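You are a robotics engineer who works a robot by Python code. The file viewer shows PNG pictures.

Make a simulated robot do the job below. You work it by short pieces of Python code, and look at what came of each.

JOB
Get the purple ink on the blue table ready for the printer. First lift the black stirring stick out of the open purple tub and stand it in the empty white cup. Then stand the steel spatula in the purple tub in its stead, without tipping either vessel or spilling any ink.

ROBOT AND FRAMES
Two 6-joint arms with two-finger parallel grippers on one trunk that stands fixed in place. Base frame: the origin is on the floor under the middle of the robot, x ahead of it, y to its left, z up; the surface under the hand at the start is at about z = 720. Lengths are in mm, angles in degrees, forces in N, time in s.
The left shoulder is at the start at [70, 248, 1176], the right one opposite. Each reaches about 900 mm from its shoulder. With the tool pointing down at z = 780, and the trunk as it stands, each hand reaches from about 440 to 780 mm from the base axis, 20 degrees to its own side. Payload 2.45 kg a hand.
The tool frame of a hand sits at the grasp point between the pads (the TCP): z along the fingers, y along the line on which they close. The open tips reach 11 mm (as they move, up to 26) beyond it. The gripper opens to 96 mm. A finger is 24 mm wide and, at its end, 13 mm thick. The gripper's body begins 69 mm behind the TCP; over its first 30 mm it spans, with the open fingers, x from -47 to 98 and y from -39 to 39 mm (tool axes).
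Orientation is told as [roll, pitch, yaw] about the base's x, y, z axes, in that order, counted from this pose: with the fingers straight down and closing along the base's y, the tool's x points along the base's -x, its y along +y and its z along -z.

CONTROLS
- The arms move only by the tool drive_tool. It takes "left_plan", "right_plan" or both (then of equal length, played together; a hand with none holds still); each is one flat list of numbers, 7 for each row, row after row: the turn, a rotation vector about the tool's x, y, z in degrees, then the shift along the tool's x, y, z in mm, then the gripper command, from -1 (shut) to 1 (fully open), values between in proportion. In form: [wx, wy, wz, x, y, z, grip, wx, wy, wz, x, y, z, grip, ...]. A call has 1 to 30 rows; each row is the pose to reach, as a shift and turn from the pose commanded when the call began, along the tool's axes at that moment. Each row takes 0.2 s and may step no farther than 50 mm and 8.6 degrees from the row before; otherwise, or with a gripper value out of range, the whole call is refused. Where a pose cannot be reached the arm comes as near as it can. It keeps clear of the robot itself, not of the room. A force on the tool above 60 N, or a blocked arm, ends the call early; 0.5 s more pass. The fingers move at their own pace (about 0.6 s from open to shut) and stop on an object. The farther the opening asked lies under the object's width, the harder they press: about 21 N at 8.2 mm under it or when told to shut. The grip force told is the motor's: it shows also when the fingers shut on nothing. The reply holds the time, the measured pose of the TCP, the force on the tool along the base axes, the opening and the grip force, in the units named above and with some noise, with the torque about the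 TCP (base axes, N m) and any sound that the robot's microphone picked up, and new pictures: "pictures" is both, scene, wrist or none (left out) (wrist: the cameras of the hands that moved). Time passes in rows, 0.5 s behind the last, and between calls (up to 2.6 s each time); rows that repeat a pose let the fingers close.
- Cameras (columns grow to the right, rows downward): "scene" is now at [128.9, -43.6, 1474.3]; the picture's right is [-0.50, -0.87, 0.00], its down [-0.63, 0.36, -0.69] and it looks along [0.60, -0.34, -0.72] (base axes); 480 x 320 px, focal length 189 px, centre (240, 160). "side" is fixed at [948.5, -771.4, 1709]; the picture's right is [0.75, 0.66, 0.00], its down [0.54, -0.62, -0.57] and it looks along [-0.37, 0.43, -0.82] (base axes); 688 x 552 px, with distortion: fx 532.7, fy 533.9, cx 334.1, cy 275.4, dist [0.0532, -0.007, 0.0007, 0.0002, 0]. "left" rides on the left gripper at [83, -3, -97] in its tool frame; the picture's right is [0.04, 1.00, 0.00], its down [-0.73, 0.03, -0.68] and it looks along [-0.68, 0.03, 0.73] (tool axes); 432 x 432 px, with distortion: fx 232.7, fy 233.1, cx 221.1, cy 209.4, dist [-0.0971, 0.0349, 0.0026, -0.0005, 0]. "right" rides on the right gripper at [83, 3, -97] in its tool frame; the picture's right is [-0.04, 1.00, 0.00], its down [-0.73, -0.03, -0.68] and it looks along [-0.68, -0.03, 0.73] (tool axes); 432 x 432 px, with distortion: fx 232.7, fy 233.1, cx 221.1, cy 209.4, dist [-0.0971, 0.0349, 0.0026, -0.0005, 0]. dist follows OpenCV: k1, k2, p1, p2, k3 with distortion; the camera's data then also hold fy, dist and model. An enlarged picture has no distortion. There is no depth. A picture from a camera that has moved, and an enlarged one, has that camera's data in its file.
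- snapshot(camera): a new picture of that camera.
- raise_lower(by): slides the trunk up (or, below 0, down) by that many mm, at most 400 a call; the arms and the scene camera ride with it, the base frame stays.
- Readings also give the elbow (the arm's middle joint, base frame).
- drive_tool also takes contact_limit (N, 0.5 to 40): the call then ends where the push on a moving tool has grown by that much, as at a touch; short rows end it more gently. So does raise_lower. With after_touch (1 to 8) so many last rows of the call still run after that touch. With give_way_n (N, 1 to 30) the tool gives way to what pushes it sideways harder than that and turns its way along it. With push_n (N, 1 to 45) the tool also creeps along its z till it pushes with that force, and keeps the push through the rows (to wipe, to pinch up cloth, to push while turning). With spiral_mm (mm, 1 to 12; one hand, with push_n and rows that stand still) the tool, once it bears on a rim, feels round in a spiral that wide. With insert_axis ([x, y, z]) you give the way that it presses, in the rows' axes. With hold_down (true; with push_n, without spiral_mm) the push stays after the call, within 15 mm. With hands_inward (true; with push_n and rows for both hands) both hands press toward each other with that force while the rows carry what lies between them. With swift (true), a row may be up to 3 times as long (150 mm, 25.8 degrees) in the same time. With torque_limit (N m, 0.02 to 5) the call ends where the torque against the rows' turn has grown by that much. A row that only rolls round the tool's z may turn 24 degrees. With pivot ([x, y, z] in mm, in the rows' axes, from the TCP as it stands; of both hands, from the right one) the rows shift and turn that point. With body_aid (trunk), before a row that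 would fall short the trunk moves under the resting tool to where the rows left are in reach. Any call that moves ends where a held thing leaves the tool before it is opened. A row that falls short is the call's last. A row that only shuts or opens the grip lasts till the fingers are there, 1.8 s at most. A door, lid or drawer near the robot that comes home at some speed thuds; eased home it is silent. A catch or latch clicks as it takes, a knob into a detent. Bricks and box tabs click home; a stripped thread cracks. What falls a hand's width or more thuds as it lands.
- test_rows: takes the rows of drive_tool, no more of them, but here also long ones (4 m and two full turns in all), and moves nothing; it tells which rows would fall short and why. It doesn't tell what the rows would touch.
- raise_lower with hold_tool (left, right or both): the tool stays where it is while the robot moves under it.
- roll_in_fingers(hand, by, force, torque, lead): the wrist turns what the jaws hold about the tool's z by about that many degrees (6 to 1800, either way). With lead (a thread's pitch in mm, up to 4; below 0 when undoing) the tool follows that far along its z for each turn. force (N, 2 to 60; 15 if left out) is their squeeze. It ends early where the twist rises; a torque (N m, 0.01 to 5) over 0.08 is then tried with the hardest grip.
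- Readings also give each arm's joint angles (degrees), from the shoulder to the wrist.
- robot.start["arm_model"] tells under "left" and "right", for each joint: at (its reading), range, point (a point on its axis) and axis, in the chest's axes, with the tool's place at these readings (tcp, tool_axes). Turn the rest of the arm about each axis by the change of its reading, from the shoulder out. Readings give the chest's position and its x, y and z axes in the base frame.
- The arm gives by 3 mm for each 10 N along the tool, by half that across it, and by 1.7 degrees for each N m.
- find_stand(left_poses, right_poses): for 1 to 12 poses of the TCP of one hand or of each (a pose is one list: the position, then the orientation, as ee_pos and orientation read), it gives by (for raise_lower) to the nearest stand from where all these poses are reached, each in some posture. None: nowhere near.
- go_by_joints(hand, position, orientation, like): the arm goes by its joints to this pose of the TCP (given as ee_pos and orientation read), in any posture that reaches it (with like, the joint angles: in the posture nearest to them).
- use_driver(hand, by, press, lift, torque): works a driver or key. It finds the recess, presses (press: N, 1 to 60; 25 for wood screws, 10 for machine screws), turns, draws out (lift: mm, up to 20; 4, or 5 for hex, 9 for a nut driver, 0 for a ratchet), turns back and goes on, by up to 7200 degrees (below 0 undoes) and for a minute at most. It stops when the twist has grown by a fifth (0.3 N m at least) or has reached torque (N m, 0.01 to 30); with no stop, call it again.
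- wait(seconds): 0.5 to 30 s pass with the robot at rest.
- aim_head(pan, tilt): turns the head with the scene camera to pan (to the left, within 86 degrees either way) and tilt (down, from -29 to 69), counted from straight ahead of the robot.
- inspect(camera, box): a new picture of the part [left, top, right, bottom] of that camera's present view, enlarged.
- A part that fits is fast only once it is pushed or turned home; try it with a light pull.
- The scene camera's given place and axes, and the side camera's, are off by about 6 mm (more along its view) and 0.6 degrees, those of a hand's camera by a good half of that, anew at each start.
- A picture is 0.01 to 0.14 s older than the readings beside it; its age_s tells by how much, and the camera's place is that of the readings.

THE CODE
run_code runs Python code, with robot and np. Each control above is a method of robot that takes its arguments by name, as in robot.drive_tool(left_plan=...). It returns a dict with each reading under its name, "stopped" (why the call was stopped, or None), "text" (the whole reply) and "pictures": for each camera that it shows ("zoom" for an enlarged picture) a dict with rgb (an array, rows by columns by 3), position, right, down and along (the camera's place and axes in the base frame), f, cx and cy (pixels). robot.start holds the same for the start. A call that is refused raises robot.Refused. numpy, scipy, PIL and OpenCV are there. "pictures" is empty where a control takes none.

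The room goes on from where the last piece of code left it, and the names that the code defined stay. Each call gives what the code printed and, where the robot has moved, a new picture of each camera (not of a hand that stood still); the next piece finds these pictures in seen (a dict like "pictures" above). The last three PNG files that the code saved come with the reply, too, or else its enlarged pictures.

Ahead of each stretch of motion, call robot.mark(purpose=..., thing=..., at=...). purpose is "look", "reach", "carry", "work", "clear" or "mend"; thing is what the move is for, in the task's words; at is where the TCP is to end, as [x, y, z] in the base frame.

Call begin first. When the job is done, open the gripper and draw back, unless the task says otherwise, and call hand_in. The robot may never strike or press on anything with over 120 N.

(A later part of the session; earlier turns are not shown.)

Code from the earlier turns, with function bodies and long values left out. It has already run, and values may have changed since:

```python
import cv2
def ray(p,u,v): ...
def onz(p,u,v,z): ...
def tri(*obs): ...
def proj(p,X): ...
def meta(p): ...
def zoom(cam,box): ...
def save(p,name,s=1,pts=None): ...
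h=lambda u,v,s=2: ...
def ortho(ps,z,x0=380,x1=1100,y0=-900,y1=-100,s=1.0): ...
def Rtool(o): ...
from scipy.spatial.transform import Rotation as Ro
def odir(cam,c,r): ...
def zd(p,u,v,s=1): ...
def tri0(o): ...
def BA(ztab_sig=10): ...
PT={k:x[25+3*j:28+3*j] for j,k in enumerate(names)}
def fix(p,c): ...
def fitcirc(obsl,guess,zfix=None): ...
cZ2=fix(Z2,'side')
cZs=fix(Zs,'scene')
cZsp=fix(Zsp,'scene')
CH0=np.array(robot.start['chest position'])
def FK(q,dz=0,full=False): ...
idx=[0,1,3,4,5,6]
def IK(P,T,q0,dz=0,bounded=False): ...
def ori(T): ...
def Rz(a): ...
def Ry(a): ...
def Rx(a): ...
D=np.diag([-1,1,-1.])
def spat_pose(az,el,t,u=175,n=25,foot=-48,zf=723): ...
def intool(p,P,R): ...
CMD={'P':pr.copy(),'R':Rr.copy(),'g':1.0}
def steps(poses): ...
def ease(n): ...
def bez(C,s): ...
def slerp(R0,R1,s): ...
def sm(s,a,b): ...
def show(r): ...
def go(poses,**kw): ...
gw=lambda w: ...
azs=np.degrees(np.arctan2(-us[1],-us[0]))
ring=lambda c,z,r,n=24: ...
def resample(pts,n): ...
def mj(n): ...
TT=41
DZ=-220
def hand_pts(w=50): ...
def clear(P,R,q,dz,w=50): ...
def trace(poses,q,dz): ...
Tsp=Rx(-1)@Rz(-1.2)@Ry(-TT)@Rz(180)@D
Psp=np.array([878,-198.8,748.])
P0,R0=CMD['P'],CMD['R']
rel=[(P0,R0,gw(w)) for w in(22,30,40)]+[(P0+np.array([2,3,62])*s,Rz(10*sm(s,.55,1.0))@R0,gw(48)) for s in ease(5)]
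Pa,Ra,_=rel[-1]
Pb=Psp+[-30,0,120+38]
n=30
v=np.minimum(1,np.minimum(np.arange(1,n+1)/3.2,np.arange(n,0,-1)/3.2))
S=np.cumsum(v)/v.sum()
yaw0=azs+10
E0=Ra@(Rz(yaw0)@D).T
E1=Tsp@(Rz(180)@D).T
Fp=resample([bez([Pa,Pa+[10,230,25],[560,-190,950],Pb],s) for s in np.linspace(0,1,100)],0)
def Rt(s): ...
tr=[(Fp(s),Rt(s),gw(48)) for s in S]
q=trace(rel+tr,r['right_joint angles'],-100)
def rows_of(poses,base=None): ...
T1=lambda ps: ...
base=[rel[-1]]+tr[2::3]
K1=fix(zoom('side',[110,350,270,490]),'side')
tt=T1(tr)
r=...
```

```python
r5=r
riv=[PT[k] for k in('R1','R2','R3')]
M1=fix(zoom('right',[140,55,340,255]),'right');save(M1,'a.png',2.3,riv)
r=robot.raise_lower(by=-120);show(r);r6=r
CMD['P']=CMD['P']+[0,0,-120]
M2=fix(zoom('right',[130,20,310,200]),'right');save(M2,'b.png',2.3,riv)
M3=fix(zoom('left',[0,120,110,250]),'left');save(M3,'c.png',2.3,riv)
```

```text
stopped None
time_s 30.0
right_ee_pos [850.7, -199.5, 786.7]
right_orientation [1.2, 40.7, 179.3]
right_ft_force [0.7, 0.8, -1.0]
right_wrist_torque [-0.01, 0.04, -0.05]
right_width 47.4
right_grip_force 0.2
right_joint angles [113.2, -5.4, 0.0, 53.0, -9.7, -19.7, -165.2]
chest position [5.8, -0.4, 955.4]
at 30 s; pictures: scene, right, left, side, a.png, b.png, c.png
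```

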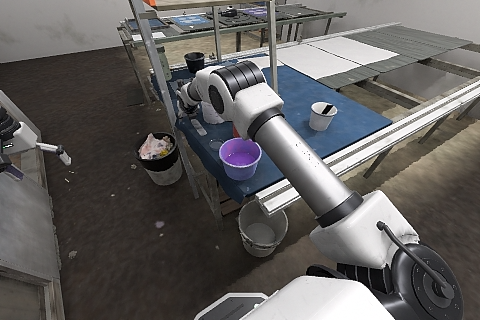

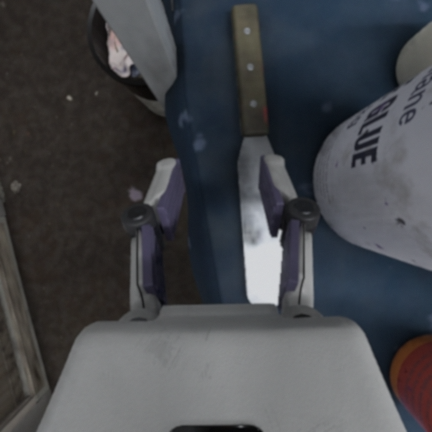

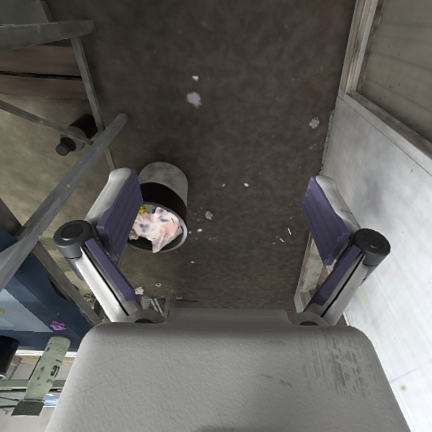

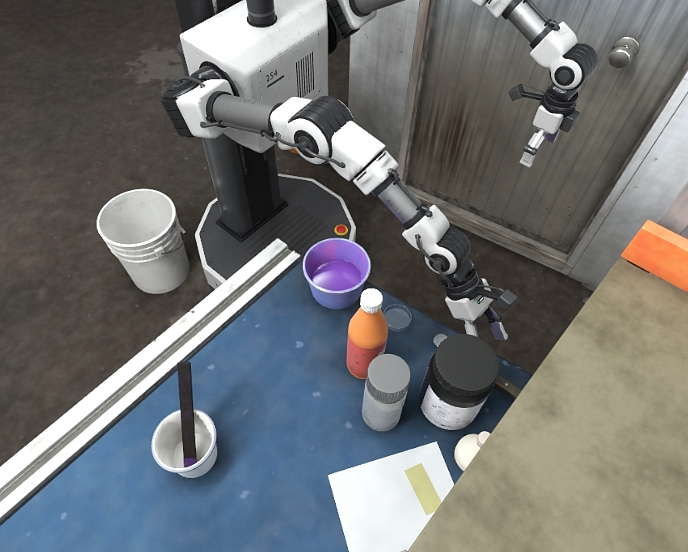

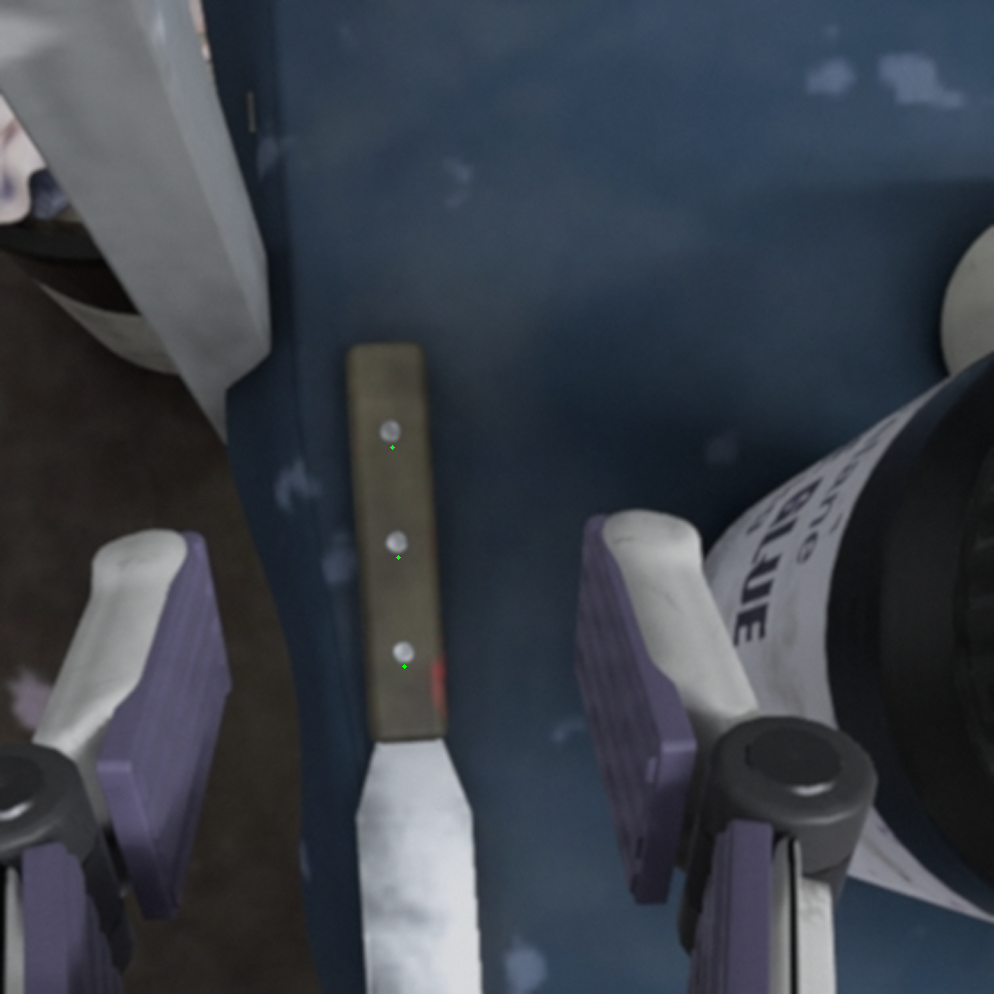

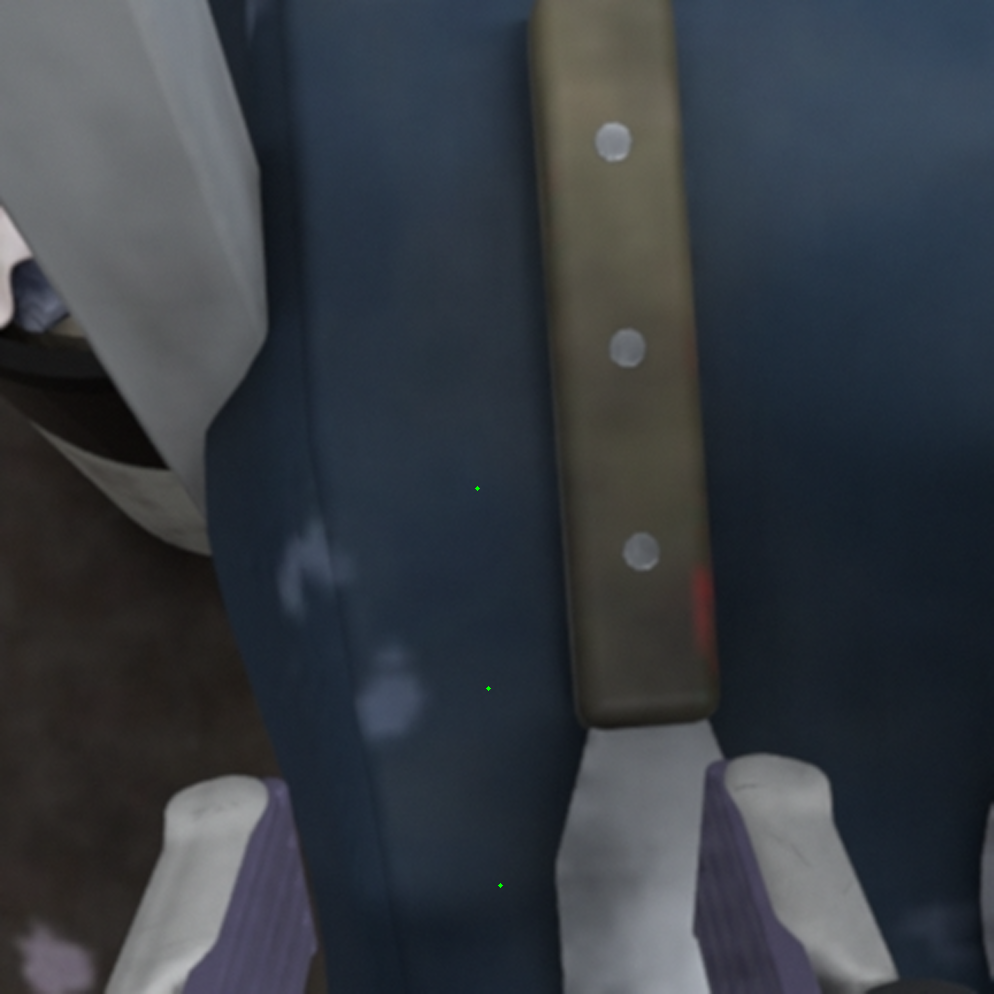

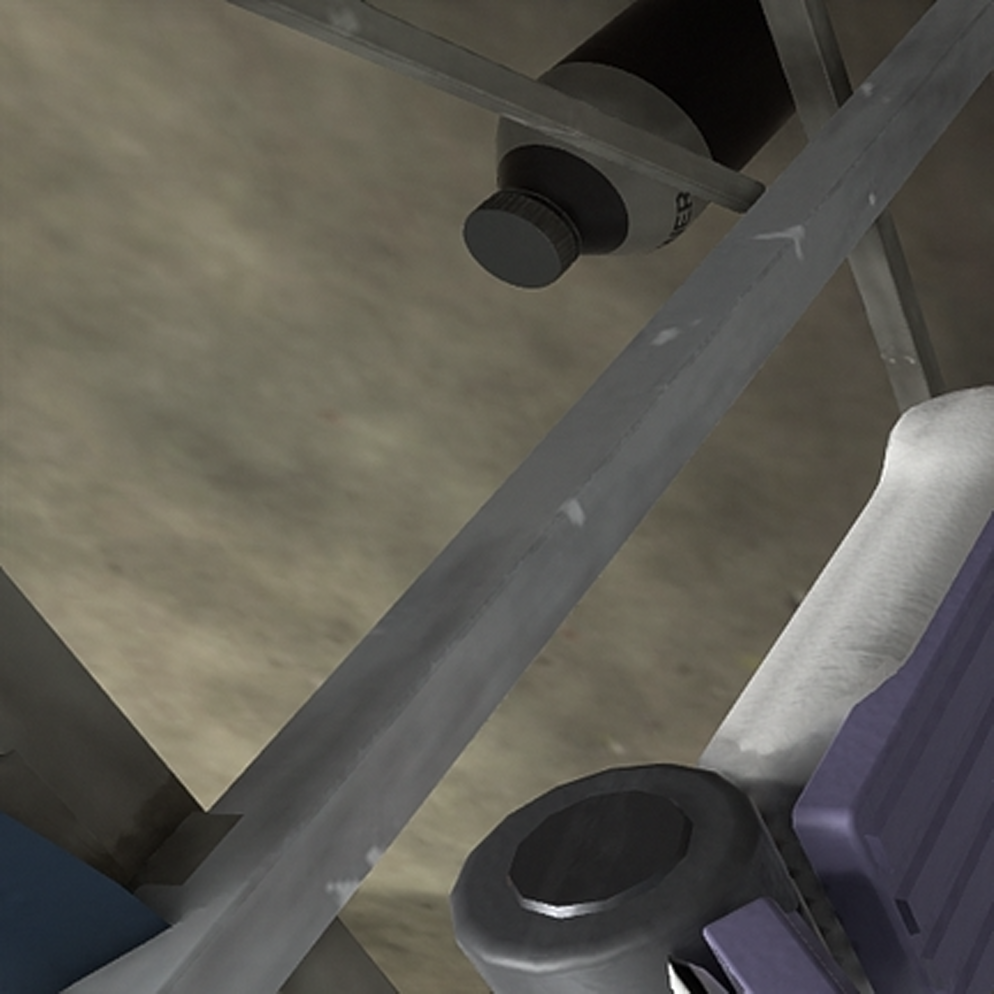

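```python
print([onz(M1,*h(u,v,2.3),729.5) for u,v in[(403.5,651),(397,541.5),(390,431)]])
print([onz(M2,*h(u,v,2.3),729.5) for u,v in[(641.5,551),(627.5,347.5),(613,141.5)]])
N1=fix(zoom('right',[100,0,410,310]),'right');save(N1,'a.png',2.4)
N2=fix(zoom('side',[415,285,545,415]),'side');save(N2,'b.png',1.6)
N3=fix(zoom('scene',[155,85,239,141]),'scene');save(N3,'c.png',2.3)
```

```text
[array([ 872.78, -199.42,  729.5 ]), array([ 902.86, -199.42,  729.5 ]), array([ 932.99, -199.31,  729.5 ])]
[array([ 917.63, -223.92,  729.5 ]), array([ 947.97, -223.53,  729.5 ]), array([ 978.31, -223.09,  729.5 ])]
at 30 s; pictures: a.png, b.png, c.png
```

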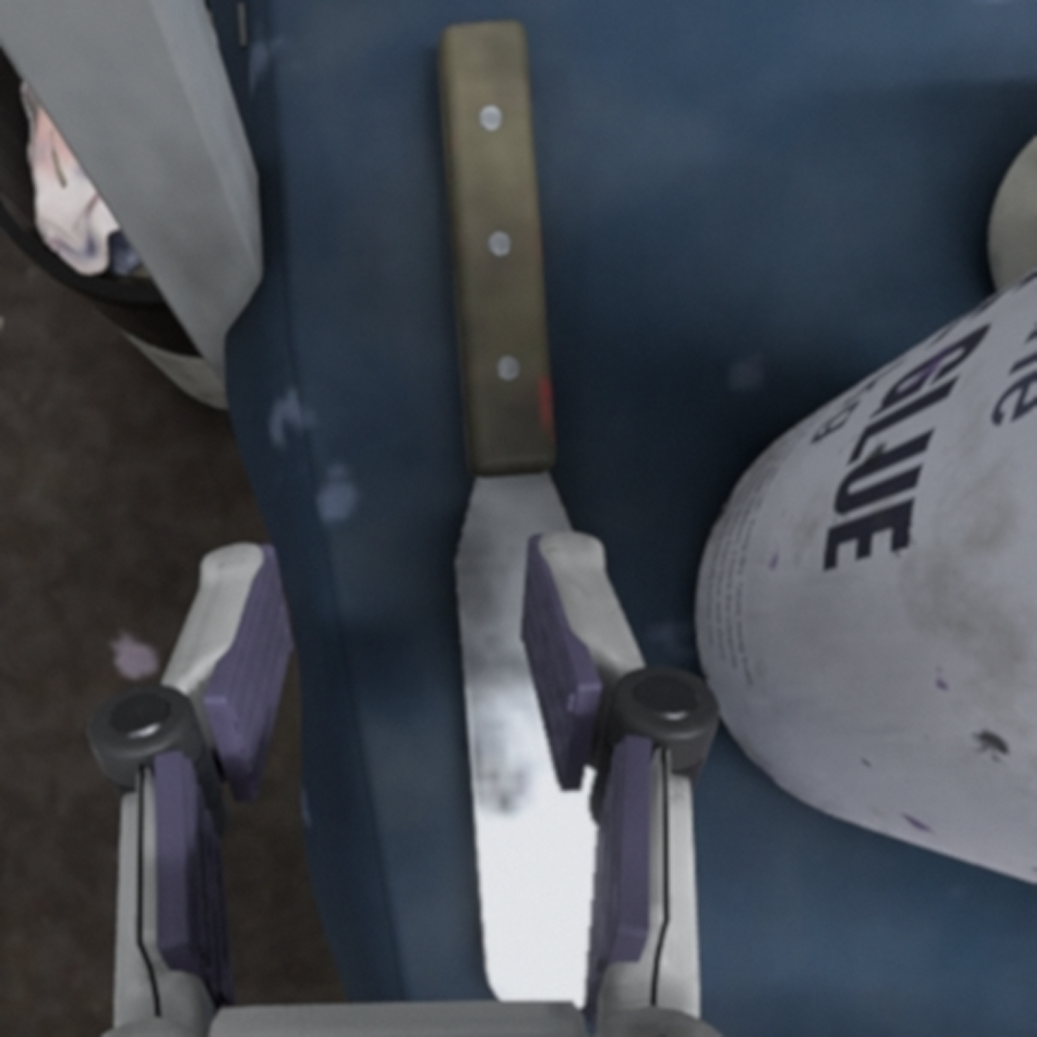

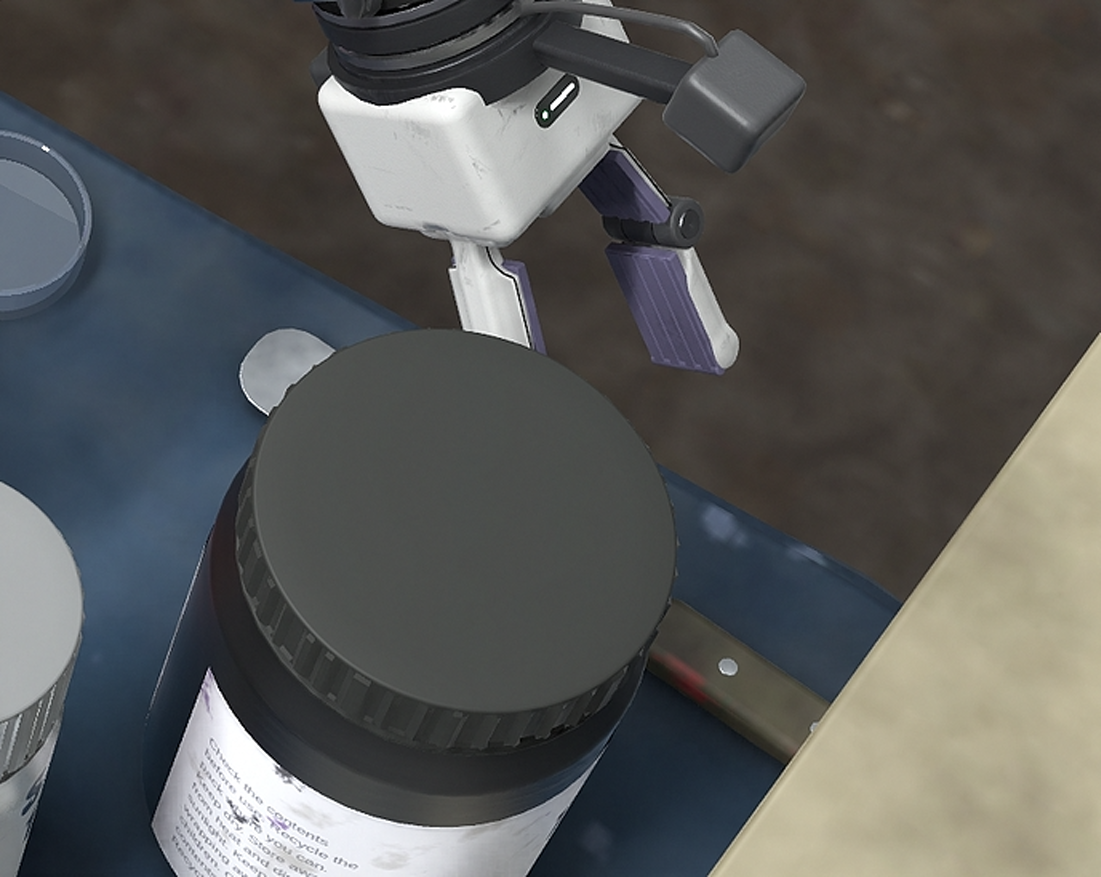

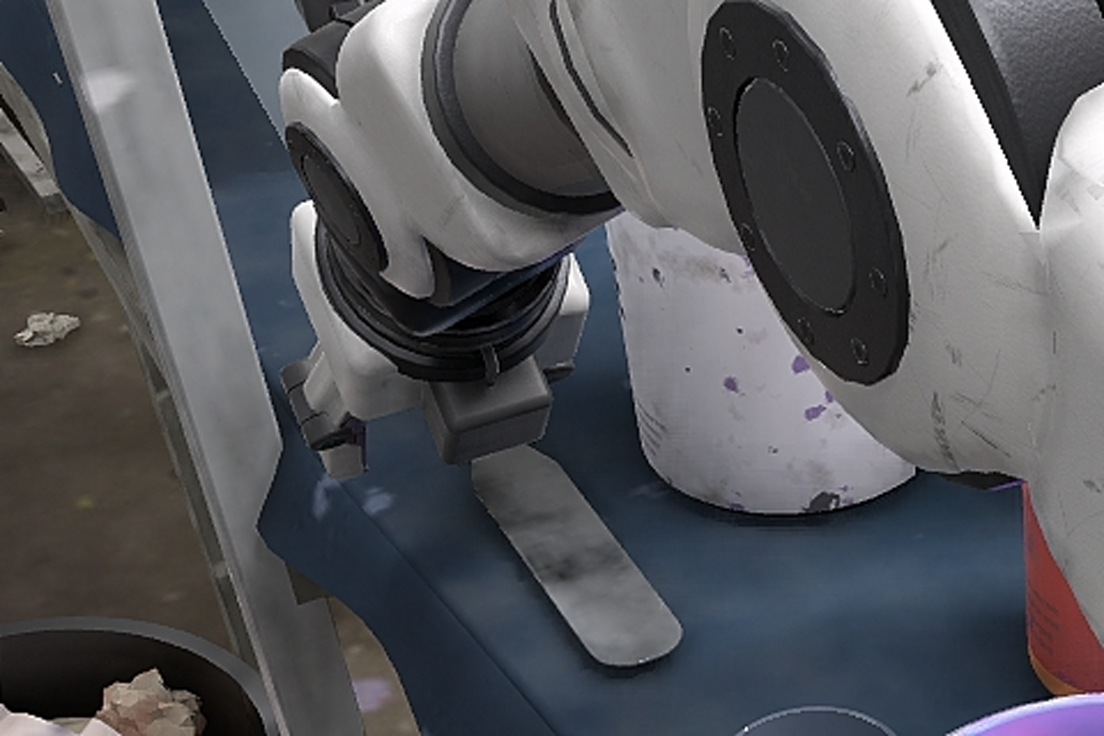

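```python
print('R1',tri((N1,*h(508,368,2.4)),(N2,*h(727.5,666,1.6))))
print('tip',tri((N2,*h(251,348,1.6)),(N3,*h(648,663,2.3))))
print('spot',tri((N1,*h(746,372,2.4)),(N2,*h(596,835,1.6))),tri((N1,*h(746,372,2.4)),(M1,*h(721,448,2.3))))
print('handle front',onz(N1,*h(510,470,2.4),727),'end',onz(N1,*h(484,22,2.4),729), 'w',onz(N1,*h(458,300,2.4),728),onz(N1,*h(545,296,2.4),728))
print('jar base',fitcirc([(N1,2.4,[(697,610),(720,505),(770,443),(715,705),(770,780)]),(N3,2.3,[(790,515),(690,492),(880,497),(645,455)])],[856,-330,720,55],721))
print('jar lid',fitcirc([(N2,1.6,[(252,490),(440,330),(677,540),(490,715)]),(M1,2.3,[(957,680),(975,570)])],[856,-330,900,55]))
print('jar lid2',[onz(fix(r5p,'right'),u,v,900) for r5p in [M1] for u,v in[h(957,680,2.3)]])
print('post',tri((M1,*h(270,352,2.3)),(M2,*h(267,335,2.3)),(cZsp,*h(285,185))),tri((M1,*h(266,260,2.3)),(M2,*h(258,170,2.3))))
q6=r6['right_joint angles'];DZ=r6['chest position'][2]-CH0[2]
print(FK(q6,DZ)[0],ori(FK(q6,DZ)[1]))
for t in(41,42,43,44):
    for xx in(894,898,902):
        T=Rx(-3)@Rz(-1.0)@Ry(-t)@Rz(180)@D;P=np.array([xx,-222.5,748.5])
        q,e=IK(P,T,q6,DZ);print(t,xx,q[idx].round(1),round(e,1),clear(P,T,q,DZ,40),T1([(P+[-10,0,14],T,0),(P,T,0)]))
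```

```text
R1 (array([ 922.77, -229.  ,  732.94]), [1.8, 1.8])
tip (array([ 756.27, -229.92,  722.66]), [0.5, 0.5])
spot (array([ 921.9 , -292.03,  721.28]), [2.3, 2.3]) (array([ 925.35, -292.67,  718.32]), [0.1, 0.1])
handle front [ 901.48 -228.15  727.  ] end [1009.79 -227.69  729.  ] w [ 943.97 -217.45  728.  ] [ 943.5  -239.14  728.  ]
jar base (array([ 860.82, -332.57,  720.14,   57.44]), np.float64(1.2933990212959614))
jar lid (array([ 855.32, -324.9 ,  888.82,   52.41]), np.float64(0.8254872656688406))
jar lid2 [array([ 852.18, -265.87,  900.  ])]
post (array([ 966.91, -165.2 ,  701.64]), [0.8, 1.8, 1.4]) (array([ 987.07, -167.08,  715.95]), [0.2, 0.2])
[ 846.63 -198.18  790.47] [  1.18  40.99 179.35]
41 894 [  90.4   -3.    10.4   -7.7  -39.2 -173. ] 0.8 ('jar', 12) right hand would fall short: row 2 (row 2: joint 6 at its end (1 is at the shoulder); short by 4.0 mm and 0.0 degrees; the last pose is in reach with the trunk moved by -50.0 mm; with body_aid the robot looks for a place from which the rows are in reach)
41 898 [  90.3   -2.9   10.4   -7.7  -38.4 -173. ] 3.8 ('jar', 13) right hand would fall short: row 2 (row 2: joint 6 at its end (1 is at the shoulder); short by 9.0 mm and 0.0 degrees; no clear posture reaches the last pose from here; with body_aid the robot looks for a place from which the rows are in reach)
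41 902 [  90.2   -2.9   10.4   -7.7  -37.6 -173. ] 6.9 ('post', 13) right hand would fall short: row 2 (row 2: joint 6 at its end (1 is at the shoulder); short by 17.0 mm and 0.0 degrees; no clear posture reaches the last pose from here; with body_aid the robot looks for a place from which the rows are in reach)
42 894 [  93.7   -3.    18.    -8.5  -34.  -171.8] 0.0 ('jar', 12) every row is in reach
42 898 [  90.2   -2.9   10.4   -7.9  -37.7 -172.8] 1.9 ('jar', 13) right hand would fall short: row 2 (row 2: joint 6 at its end (1 is at the shoulder); short by 6.0 mm and 0.0 degrees; no clear posture reaches the last pose from here; with body_aid the robot looks for a place from which the rows are in reach)
42 902 [  90.1   -2.9   10.4   -7.9  -36.9 -172.8] 5.0 ('jar', 14) right hand would fall short: row 2 (row 2: joint 6 at its end (1 is at the shoulder); short by 12.0 mm and 0.0 degrees; no clear posture reaches the last pose from here; with body_aid the robot looks for a place from which the rows are in reach)
43 894 [  95.6   -3.    22.8   -9.4  -30.3 -170.8] 0.0 ('jar', 12) every row is in reach
43 898 [  90.    -3.    10.4   -8.2  -37.  -172.6] 0.0 ('jar', 13) every row is in reach
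43 902 [  89.9   -2.9   10.4   -8.2  -36.2 -172.6] 3.1 ('jar', 14) right hand would fall short: row 2 (row 2: joint 6 at its end (1 is at the shoulder); short by 7.0 mm and 0.0 degrees; no clear posture reaches the last pose from here; with body_aid the robot looks for a place from which the rows are in reach)
44 894 [  96.9   -3.    26.1  -10.3  -27.3 -169.8] 0.0 ('jar', 12) every row is in reach
44 898 [  94.2   -3.    20.    -9.4  -30.6 -170.9] 0.0 ('jar', 13) every row is in reach
44 902 [  89.8   -2.9   10.4   -8.4  -35.5 -172.4] 1.3 ('jar', 14) right hand would fall short: row 2 (row 2: joint 6 at its end (1 is at the shoulder); short by 4.0 mm and 0.0 degrees; the last pose is in reach with the trunk moved by -50.0 mm; with body_aid the robot looks for a place from which the rows are in reach)
at 30 s; pictures: scene, side
```

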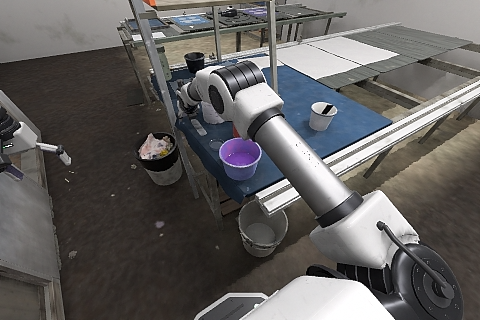

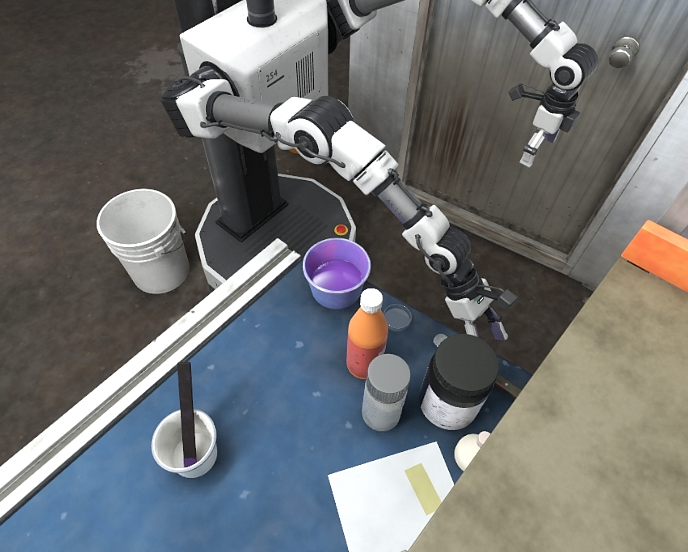

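```python
N4=fix(zoom('right',[100,0,410,310]),'right');save(N4,'a.png',2.4)
print(N1['position'],N4['position'],N1['along'],N4['along'],M2['position'],M2['along'])
print([onz(N1,*h(u,v,2.4),730) for u,v in[(508,368),(499.5,243),(490.5,118)]])
N5=fix(zoom('side',[415,285,545,415]),'side');save(N5,'b.png',1.6)
print(np.abs(cv2.GaussianBlur(N4['rgb'],(5,5),0).astype(int)-cv2.GaussianBlur(N1['rgb'],(5,5),0)).max())
```

```text
[ 850.11 -200.2   912.18] [ 850.11 -200.2   912.18] [-0.03  0.01 -1.  ] [-0.03  0.01 -1.  ] [ 851.21 -200.8   913.78] [-0.04  0.01 -1.  ]
[array([ 925.63, -228.62,  730.  ]), array([ 956.02, -228.27,  730.  ]), array([ 986.07, -227.8 ,  730.  ])]
17
at 30 s; pictures: a.png, b.png
```

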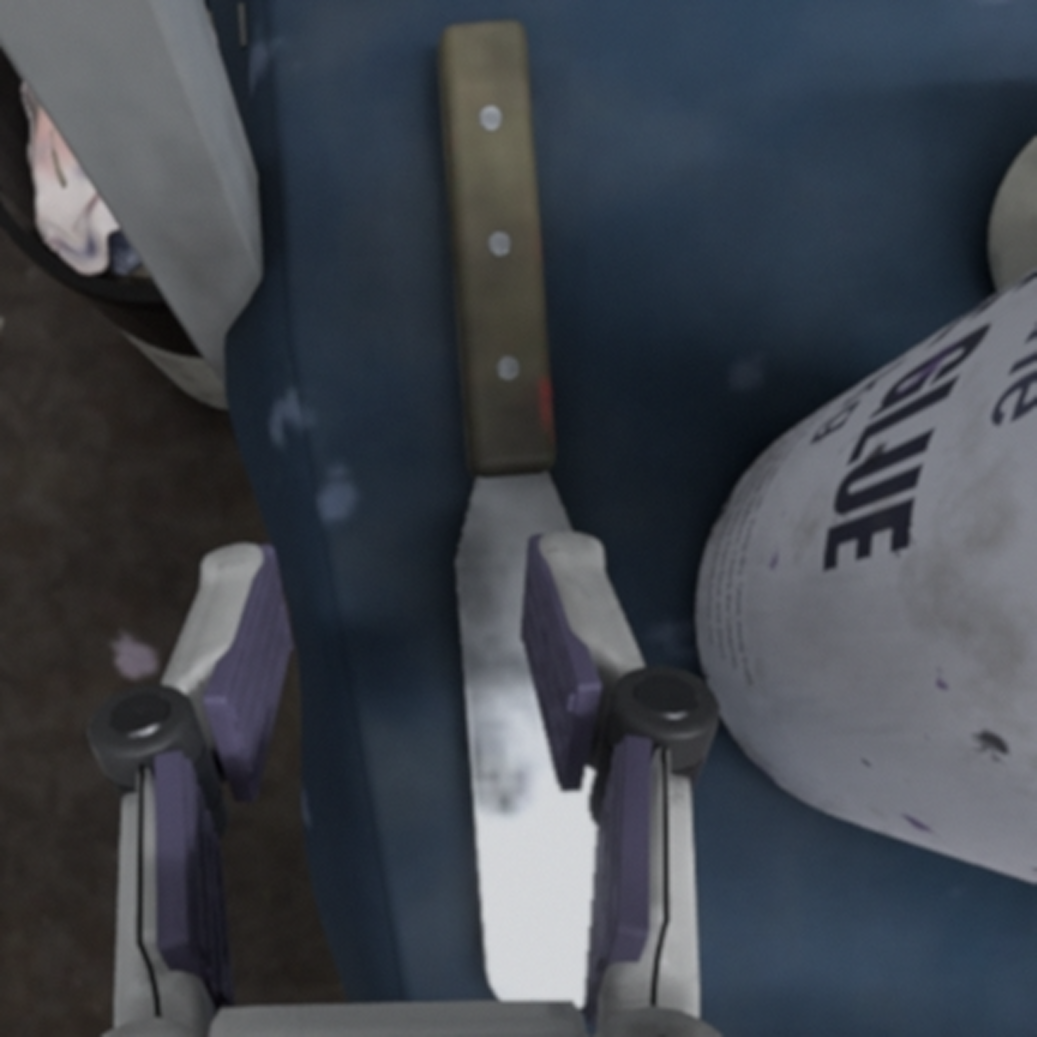

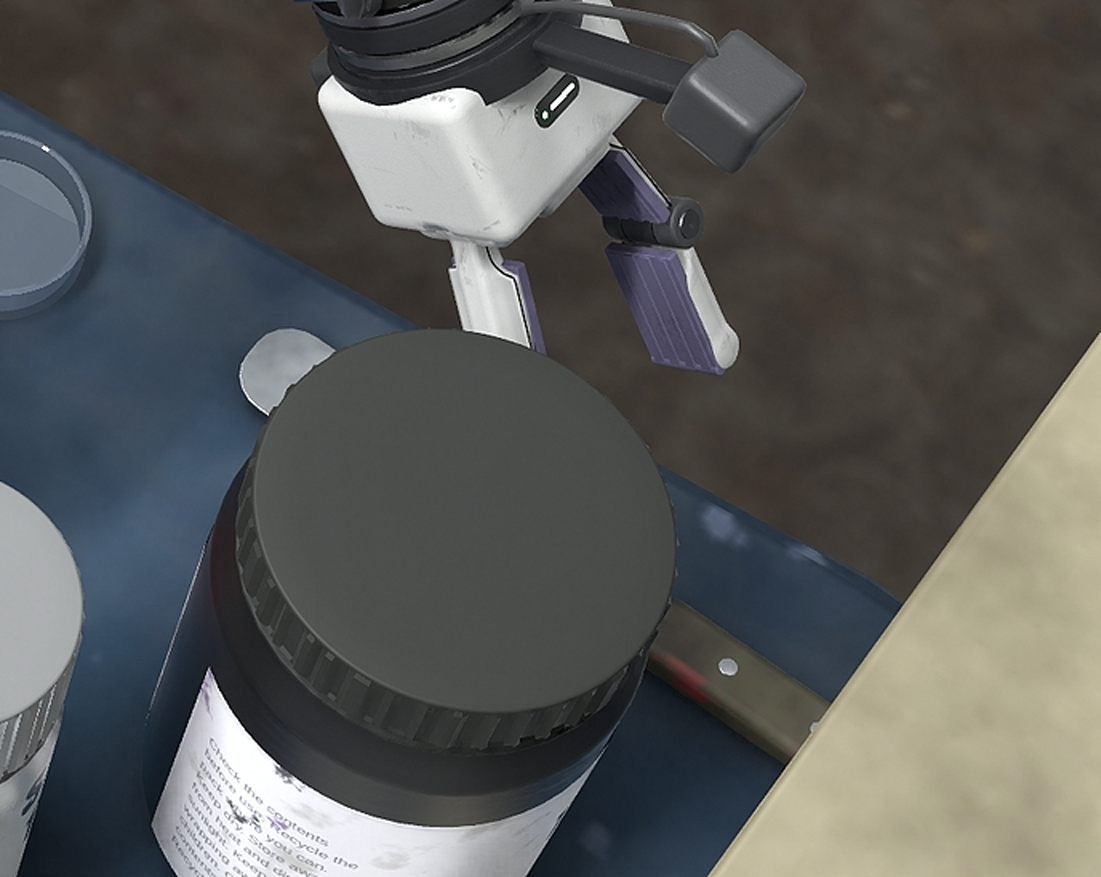

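```python
print('dish',fitcirc([(cZ2,1,[(14,125),(62,83),(111,130),(62,169)]),(cZs,2,[(132,105),(215,36),(299,100),(215,166)])],[665,-250,732,30]))
print('edge',[onz(cZsp,*h(u,v),719) for u,v in[(595,560),(668,638),(425,335),(310,190)]])
CMD['P']=np.array([850.5,-198.8,785.5]);CMD['R']=Rtool([1.25,40.7,179.4])
Ta=Rx(-2.5)@Rz(-1.0)@Ry(-47)@Rz(180)@D;Pga=np.array([902,-227.4,748.3])
P0,R0=CMD['P'],CMD['R'];P1=Pga+[-5,0,14]
poses=[(bez([P0,[880,-226,781],P1],s),slerp(R0,Ta,s),gw(48-10*s)) for s in ease(7)]
trace(poses+[(Pga,Ta,gw(38))],q6,DZ);tt=T1(poses+[(Pga,Ta,gw(38))]);print(tt)
if tt.startswith('every'):
    robot.mark(purpose='reach',thing='steel spatula',at=[float(v) for v in Pga])
    r=go(poses)
    N6=fix(zoom('right',[120,60,360,300]),'right');save(N6,'a.png',2.4)
    N7=fix(zoom('scene',[155,85,239,141]),'scene');save(N7,'b.png',2.3)
```

```text
dish (array([ 670.68, -249.96,  733.07,   30.05]), np.float64(0.5703673015937056))
edge [array([ 700.83, -196.73,  719.  ]), array([ 655.77, -205.29,  719.  ]), array([ 837.03, -183.21,  719.  ]), array([ 938.26, -171.31,  719.  ])]
[ 853. -201.  785.] [ 111.   -5.   50.   -9.  -21. -166.] 0.0 ('jar', 29)
[ 861. -208.  783.] [ 110.   -4.   47.  -10.  -21. -167.] 0.0 ('jar', 23)
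[ 872. -216.  780.] [ 108.   -4.   44.  -10.  -21. -168.] 0.0 ('jar', 16)
[ 882. -222.  775.] [ 105.   -3.   39.  -10.  -21. -169.] 0.0 ('jar', 11)
[ 890. -226.  769.] [ 102.   -3.   35.  -10.  -22. -169.] 0.0 ('jar', 8)
[ 895. -227.  764.] [ 101.   -3.   33.  -11.  -22. -169.] 0.0 ('jar', 8)
[ 897. -227.  762.] [ 100.   -3.   32.  -11.  -22. -169.] 0.0 ('jar', 8)
[ 902. -227.  748.] [  96.   -2.   25.  -10.  -24. -170.] 0.0 ('jar', 10)
every row is in reach
stopped None
time_s 32.7
right_ee_pos [897.2, -228.6, 761.4]
right_orientation [3.8, 46.8, -178.3]
right_ft_force [0.2, -0.4, 0.0]
right_wrist_torque [0.03, -0.01, 0.03]
right_width 38.3
right_grip_force 0.1
right_joint angles [102.0, -2.6, 0.0, 35.6, -12.1, -19.8, -167.7]
chest position [6.2, -0.5, 955.4]
cmd [ 897.  -227.4  762.3] [   3.67   46.99 -178.32]
at 33 s; pictures: scene, right, side, a.png, b.png
```

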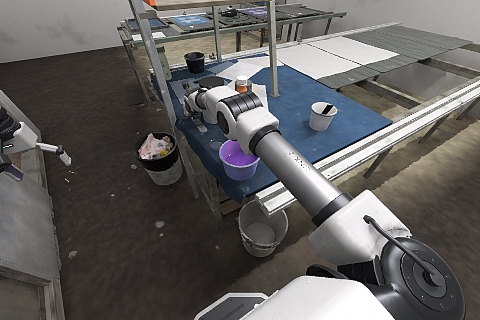

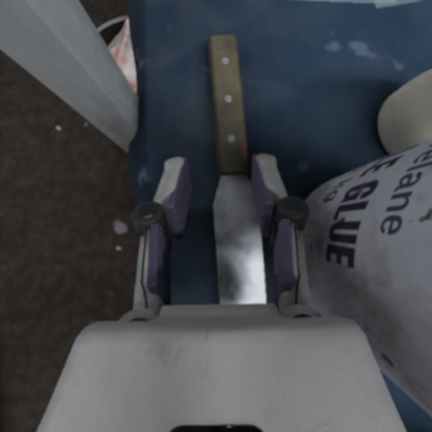

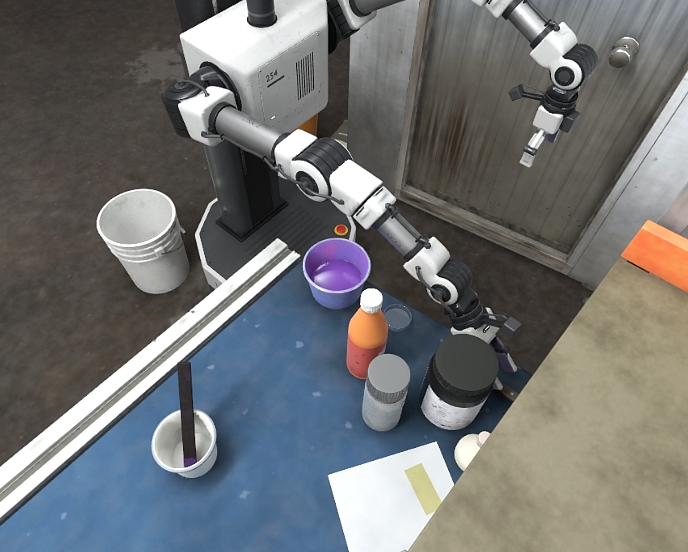

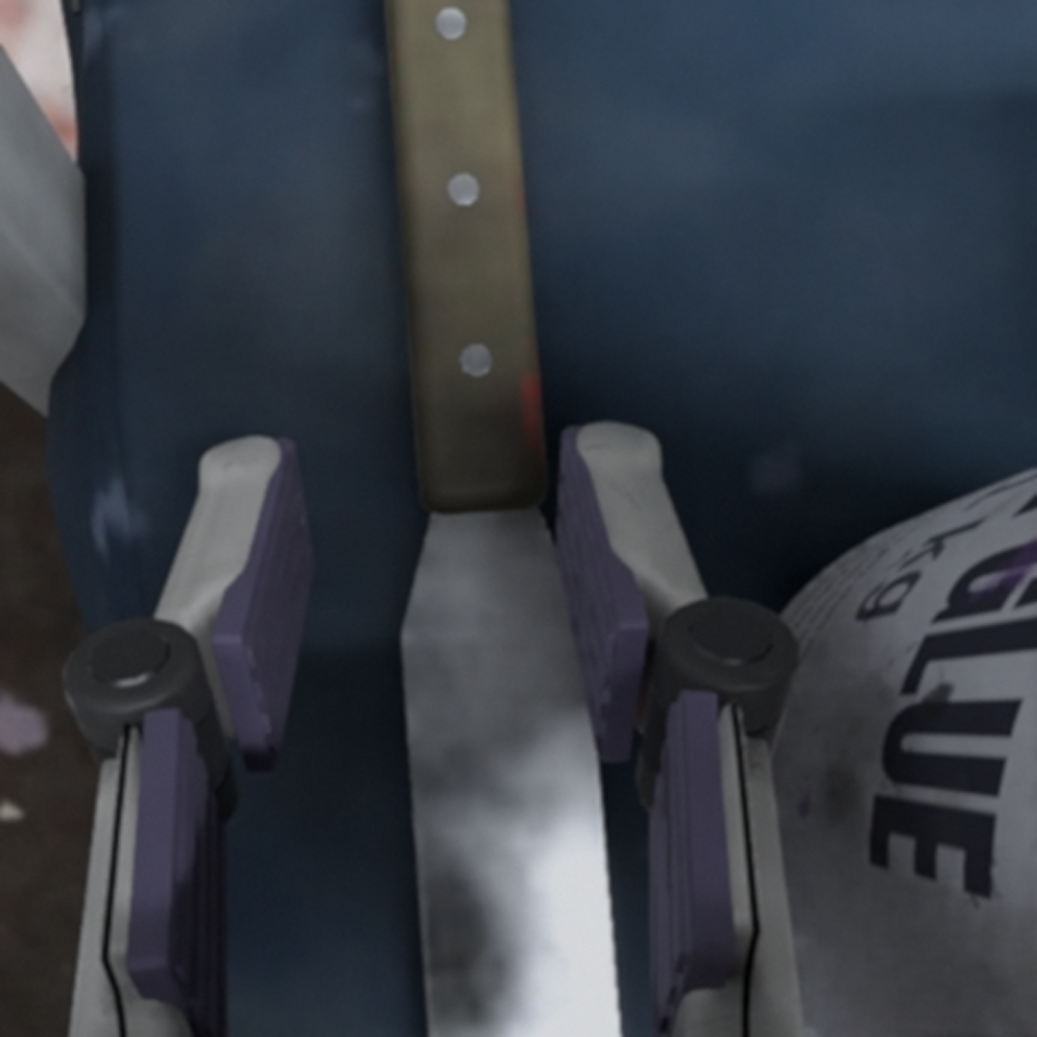

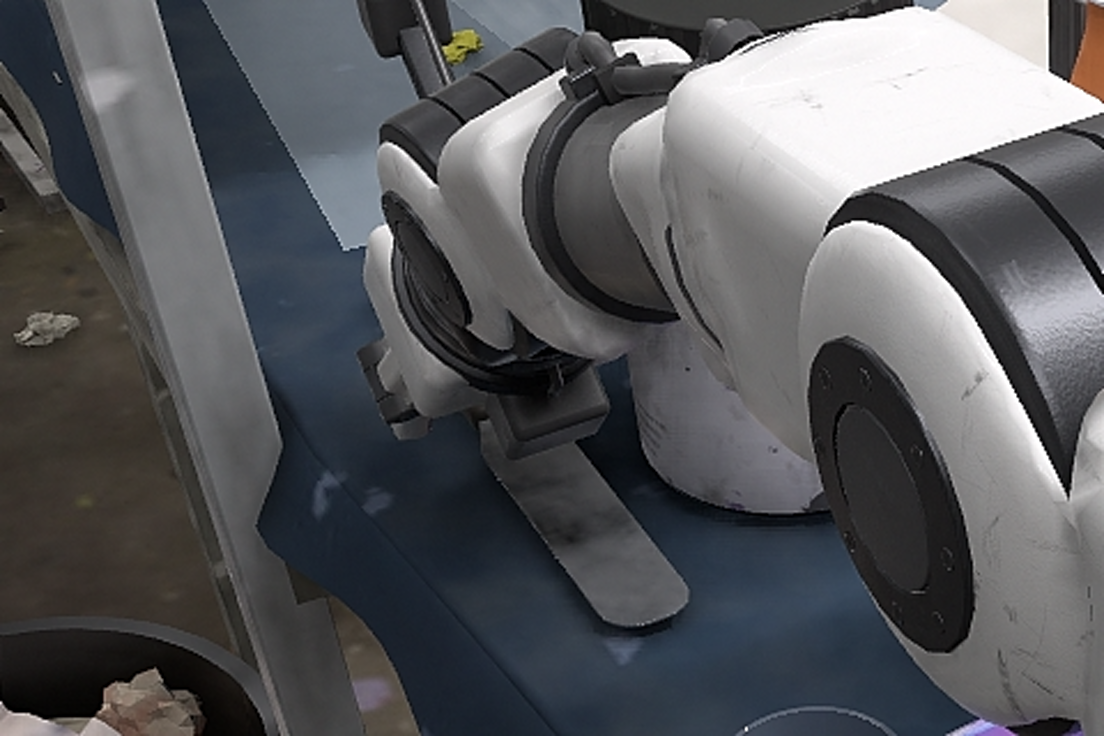

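```python
r7=r
print([onz(N6,*h(u,v,2.4),730.5) for u,v in[(476,360),(463.5,189),(451,23)]],onz(N6,*h(483,508,2.4),727))
s=robot.snapshot(camera='right');print(s['text'])
N8=fix(zoom('right',[120,60,360,300]),'right');save(N8,'a.png',2.4)
N9=fix(zoom('side',[415,285,545,415]),'side');save(N9,'b.png',1.6)
N10=fix(zoom('right',[200,130,432,432]),'right');save(N10,'c.png',2)
print(N6['position'],N8['position'])
```

```text
[array([ 942.52, -237.52,  730.5 ]), array([ 972.69, -237.03,  730.5 ]), array([1002.74, -236.47,  730.5 ])] [ 917.83 -237.57  727.  ]
taken
[ 882.37 -224.62  887.08] [ 882.37 -224.62  887.08]
at 33 s; pictures: a.png, b.png, c.png
```

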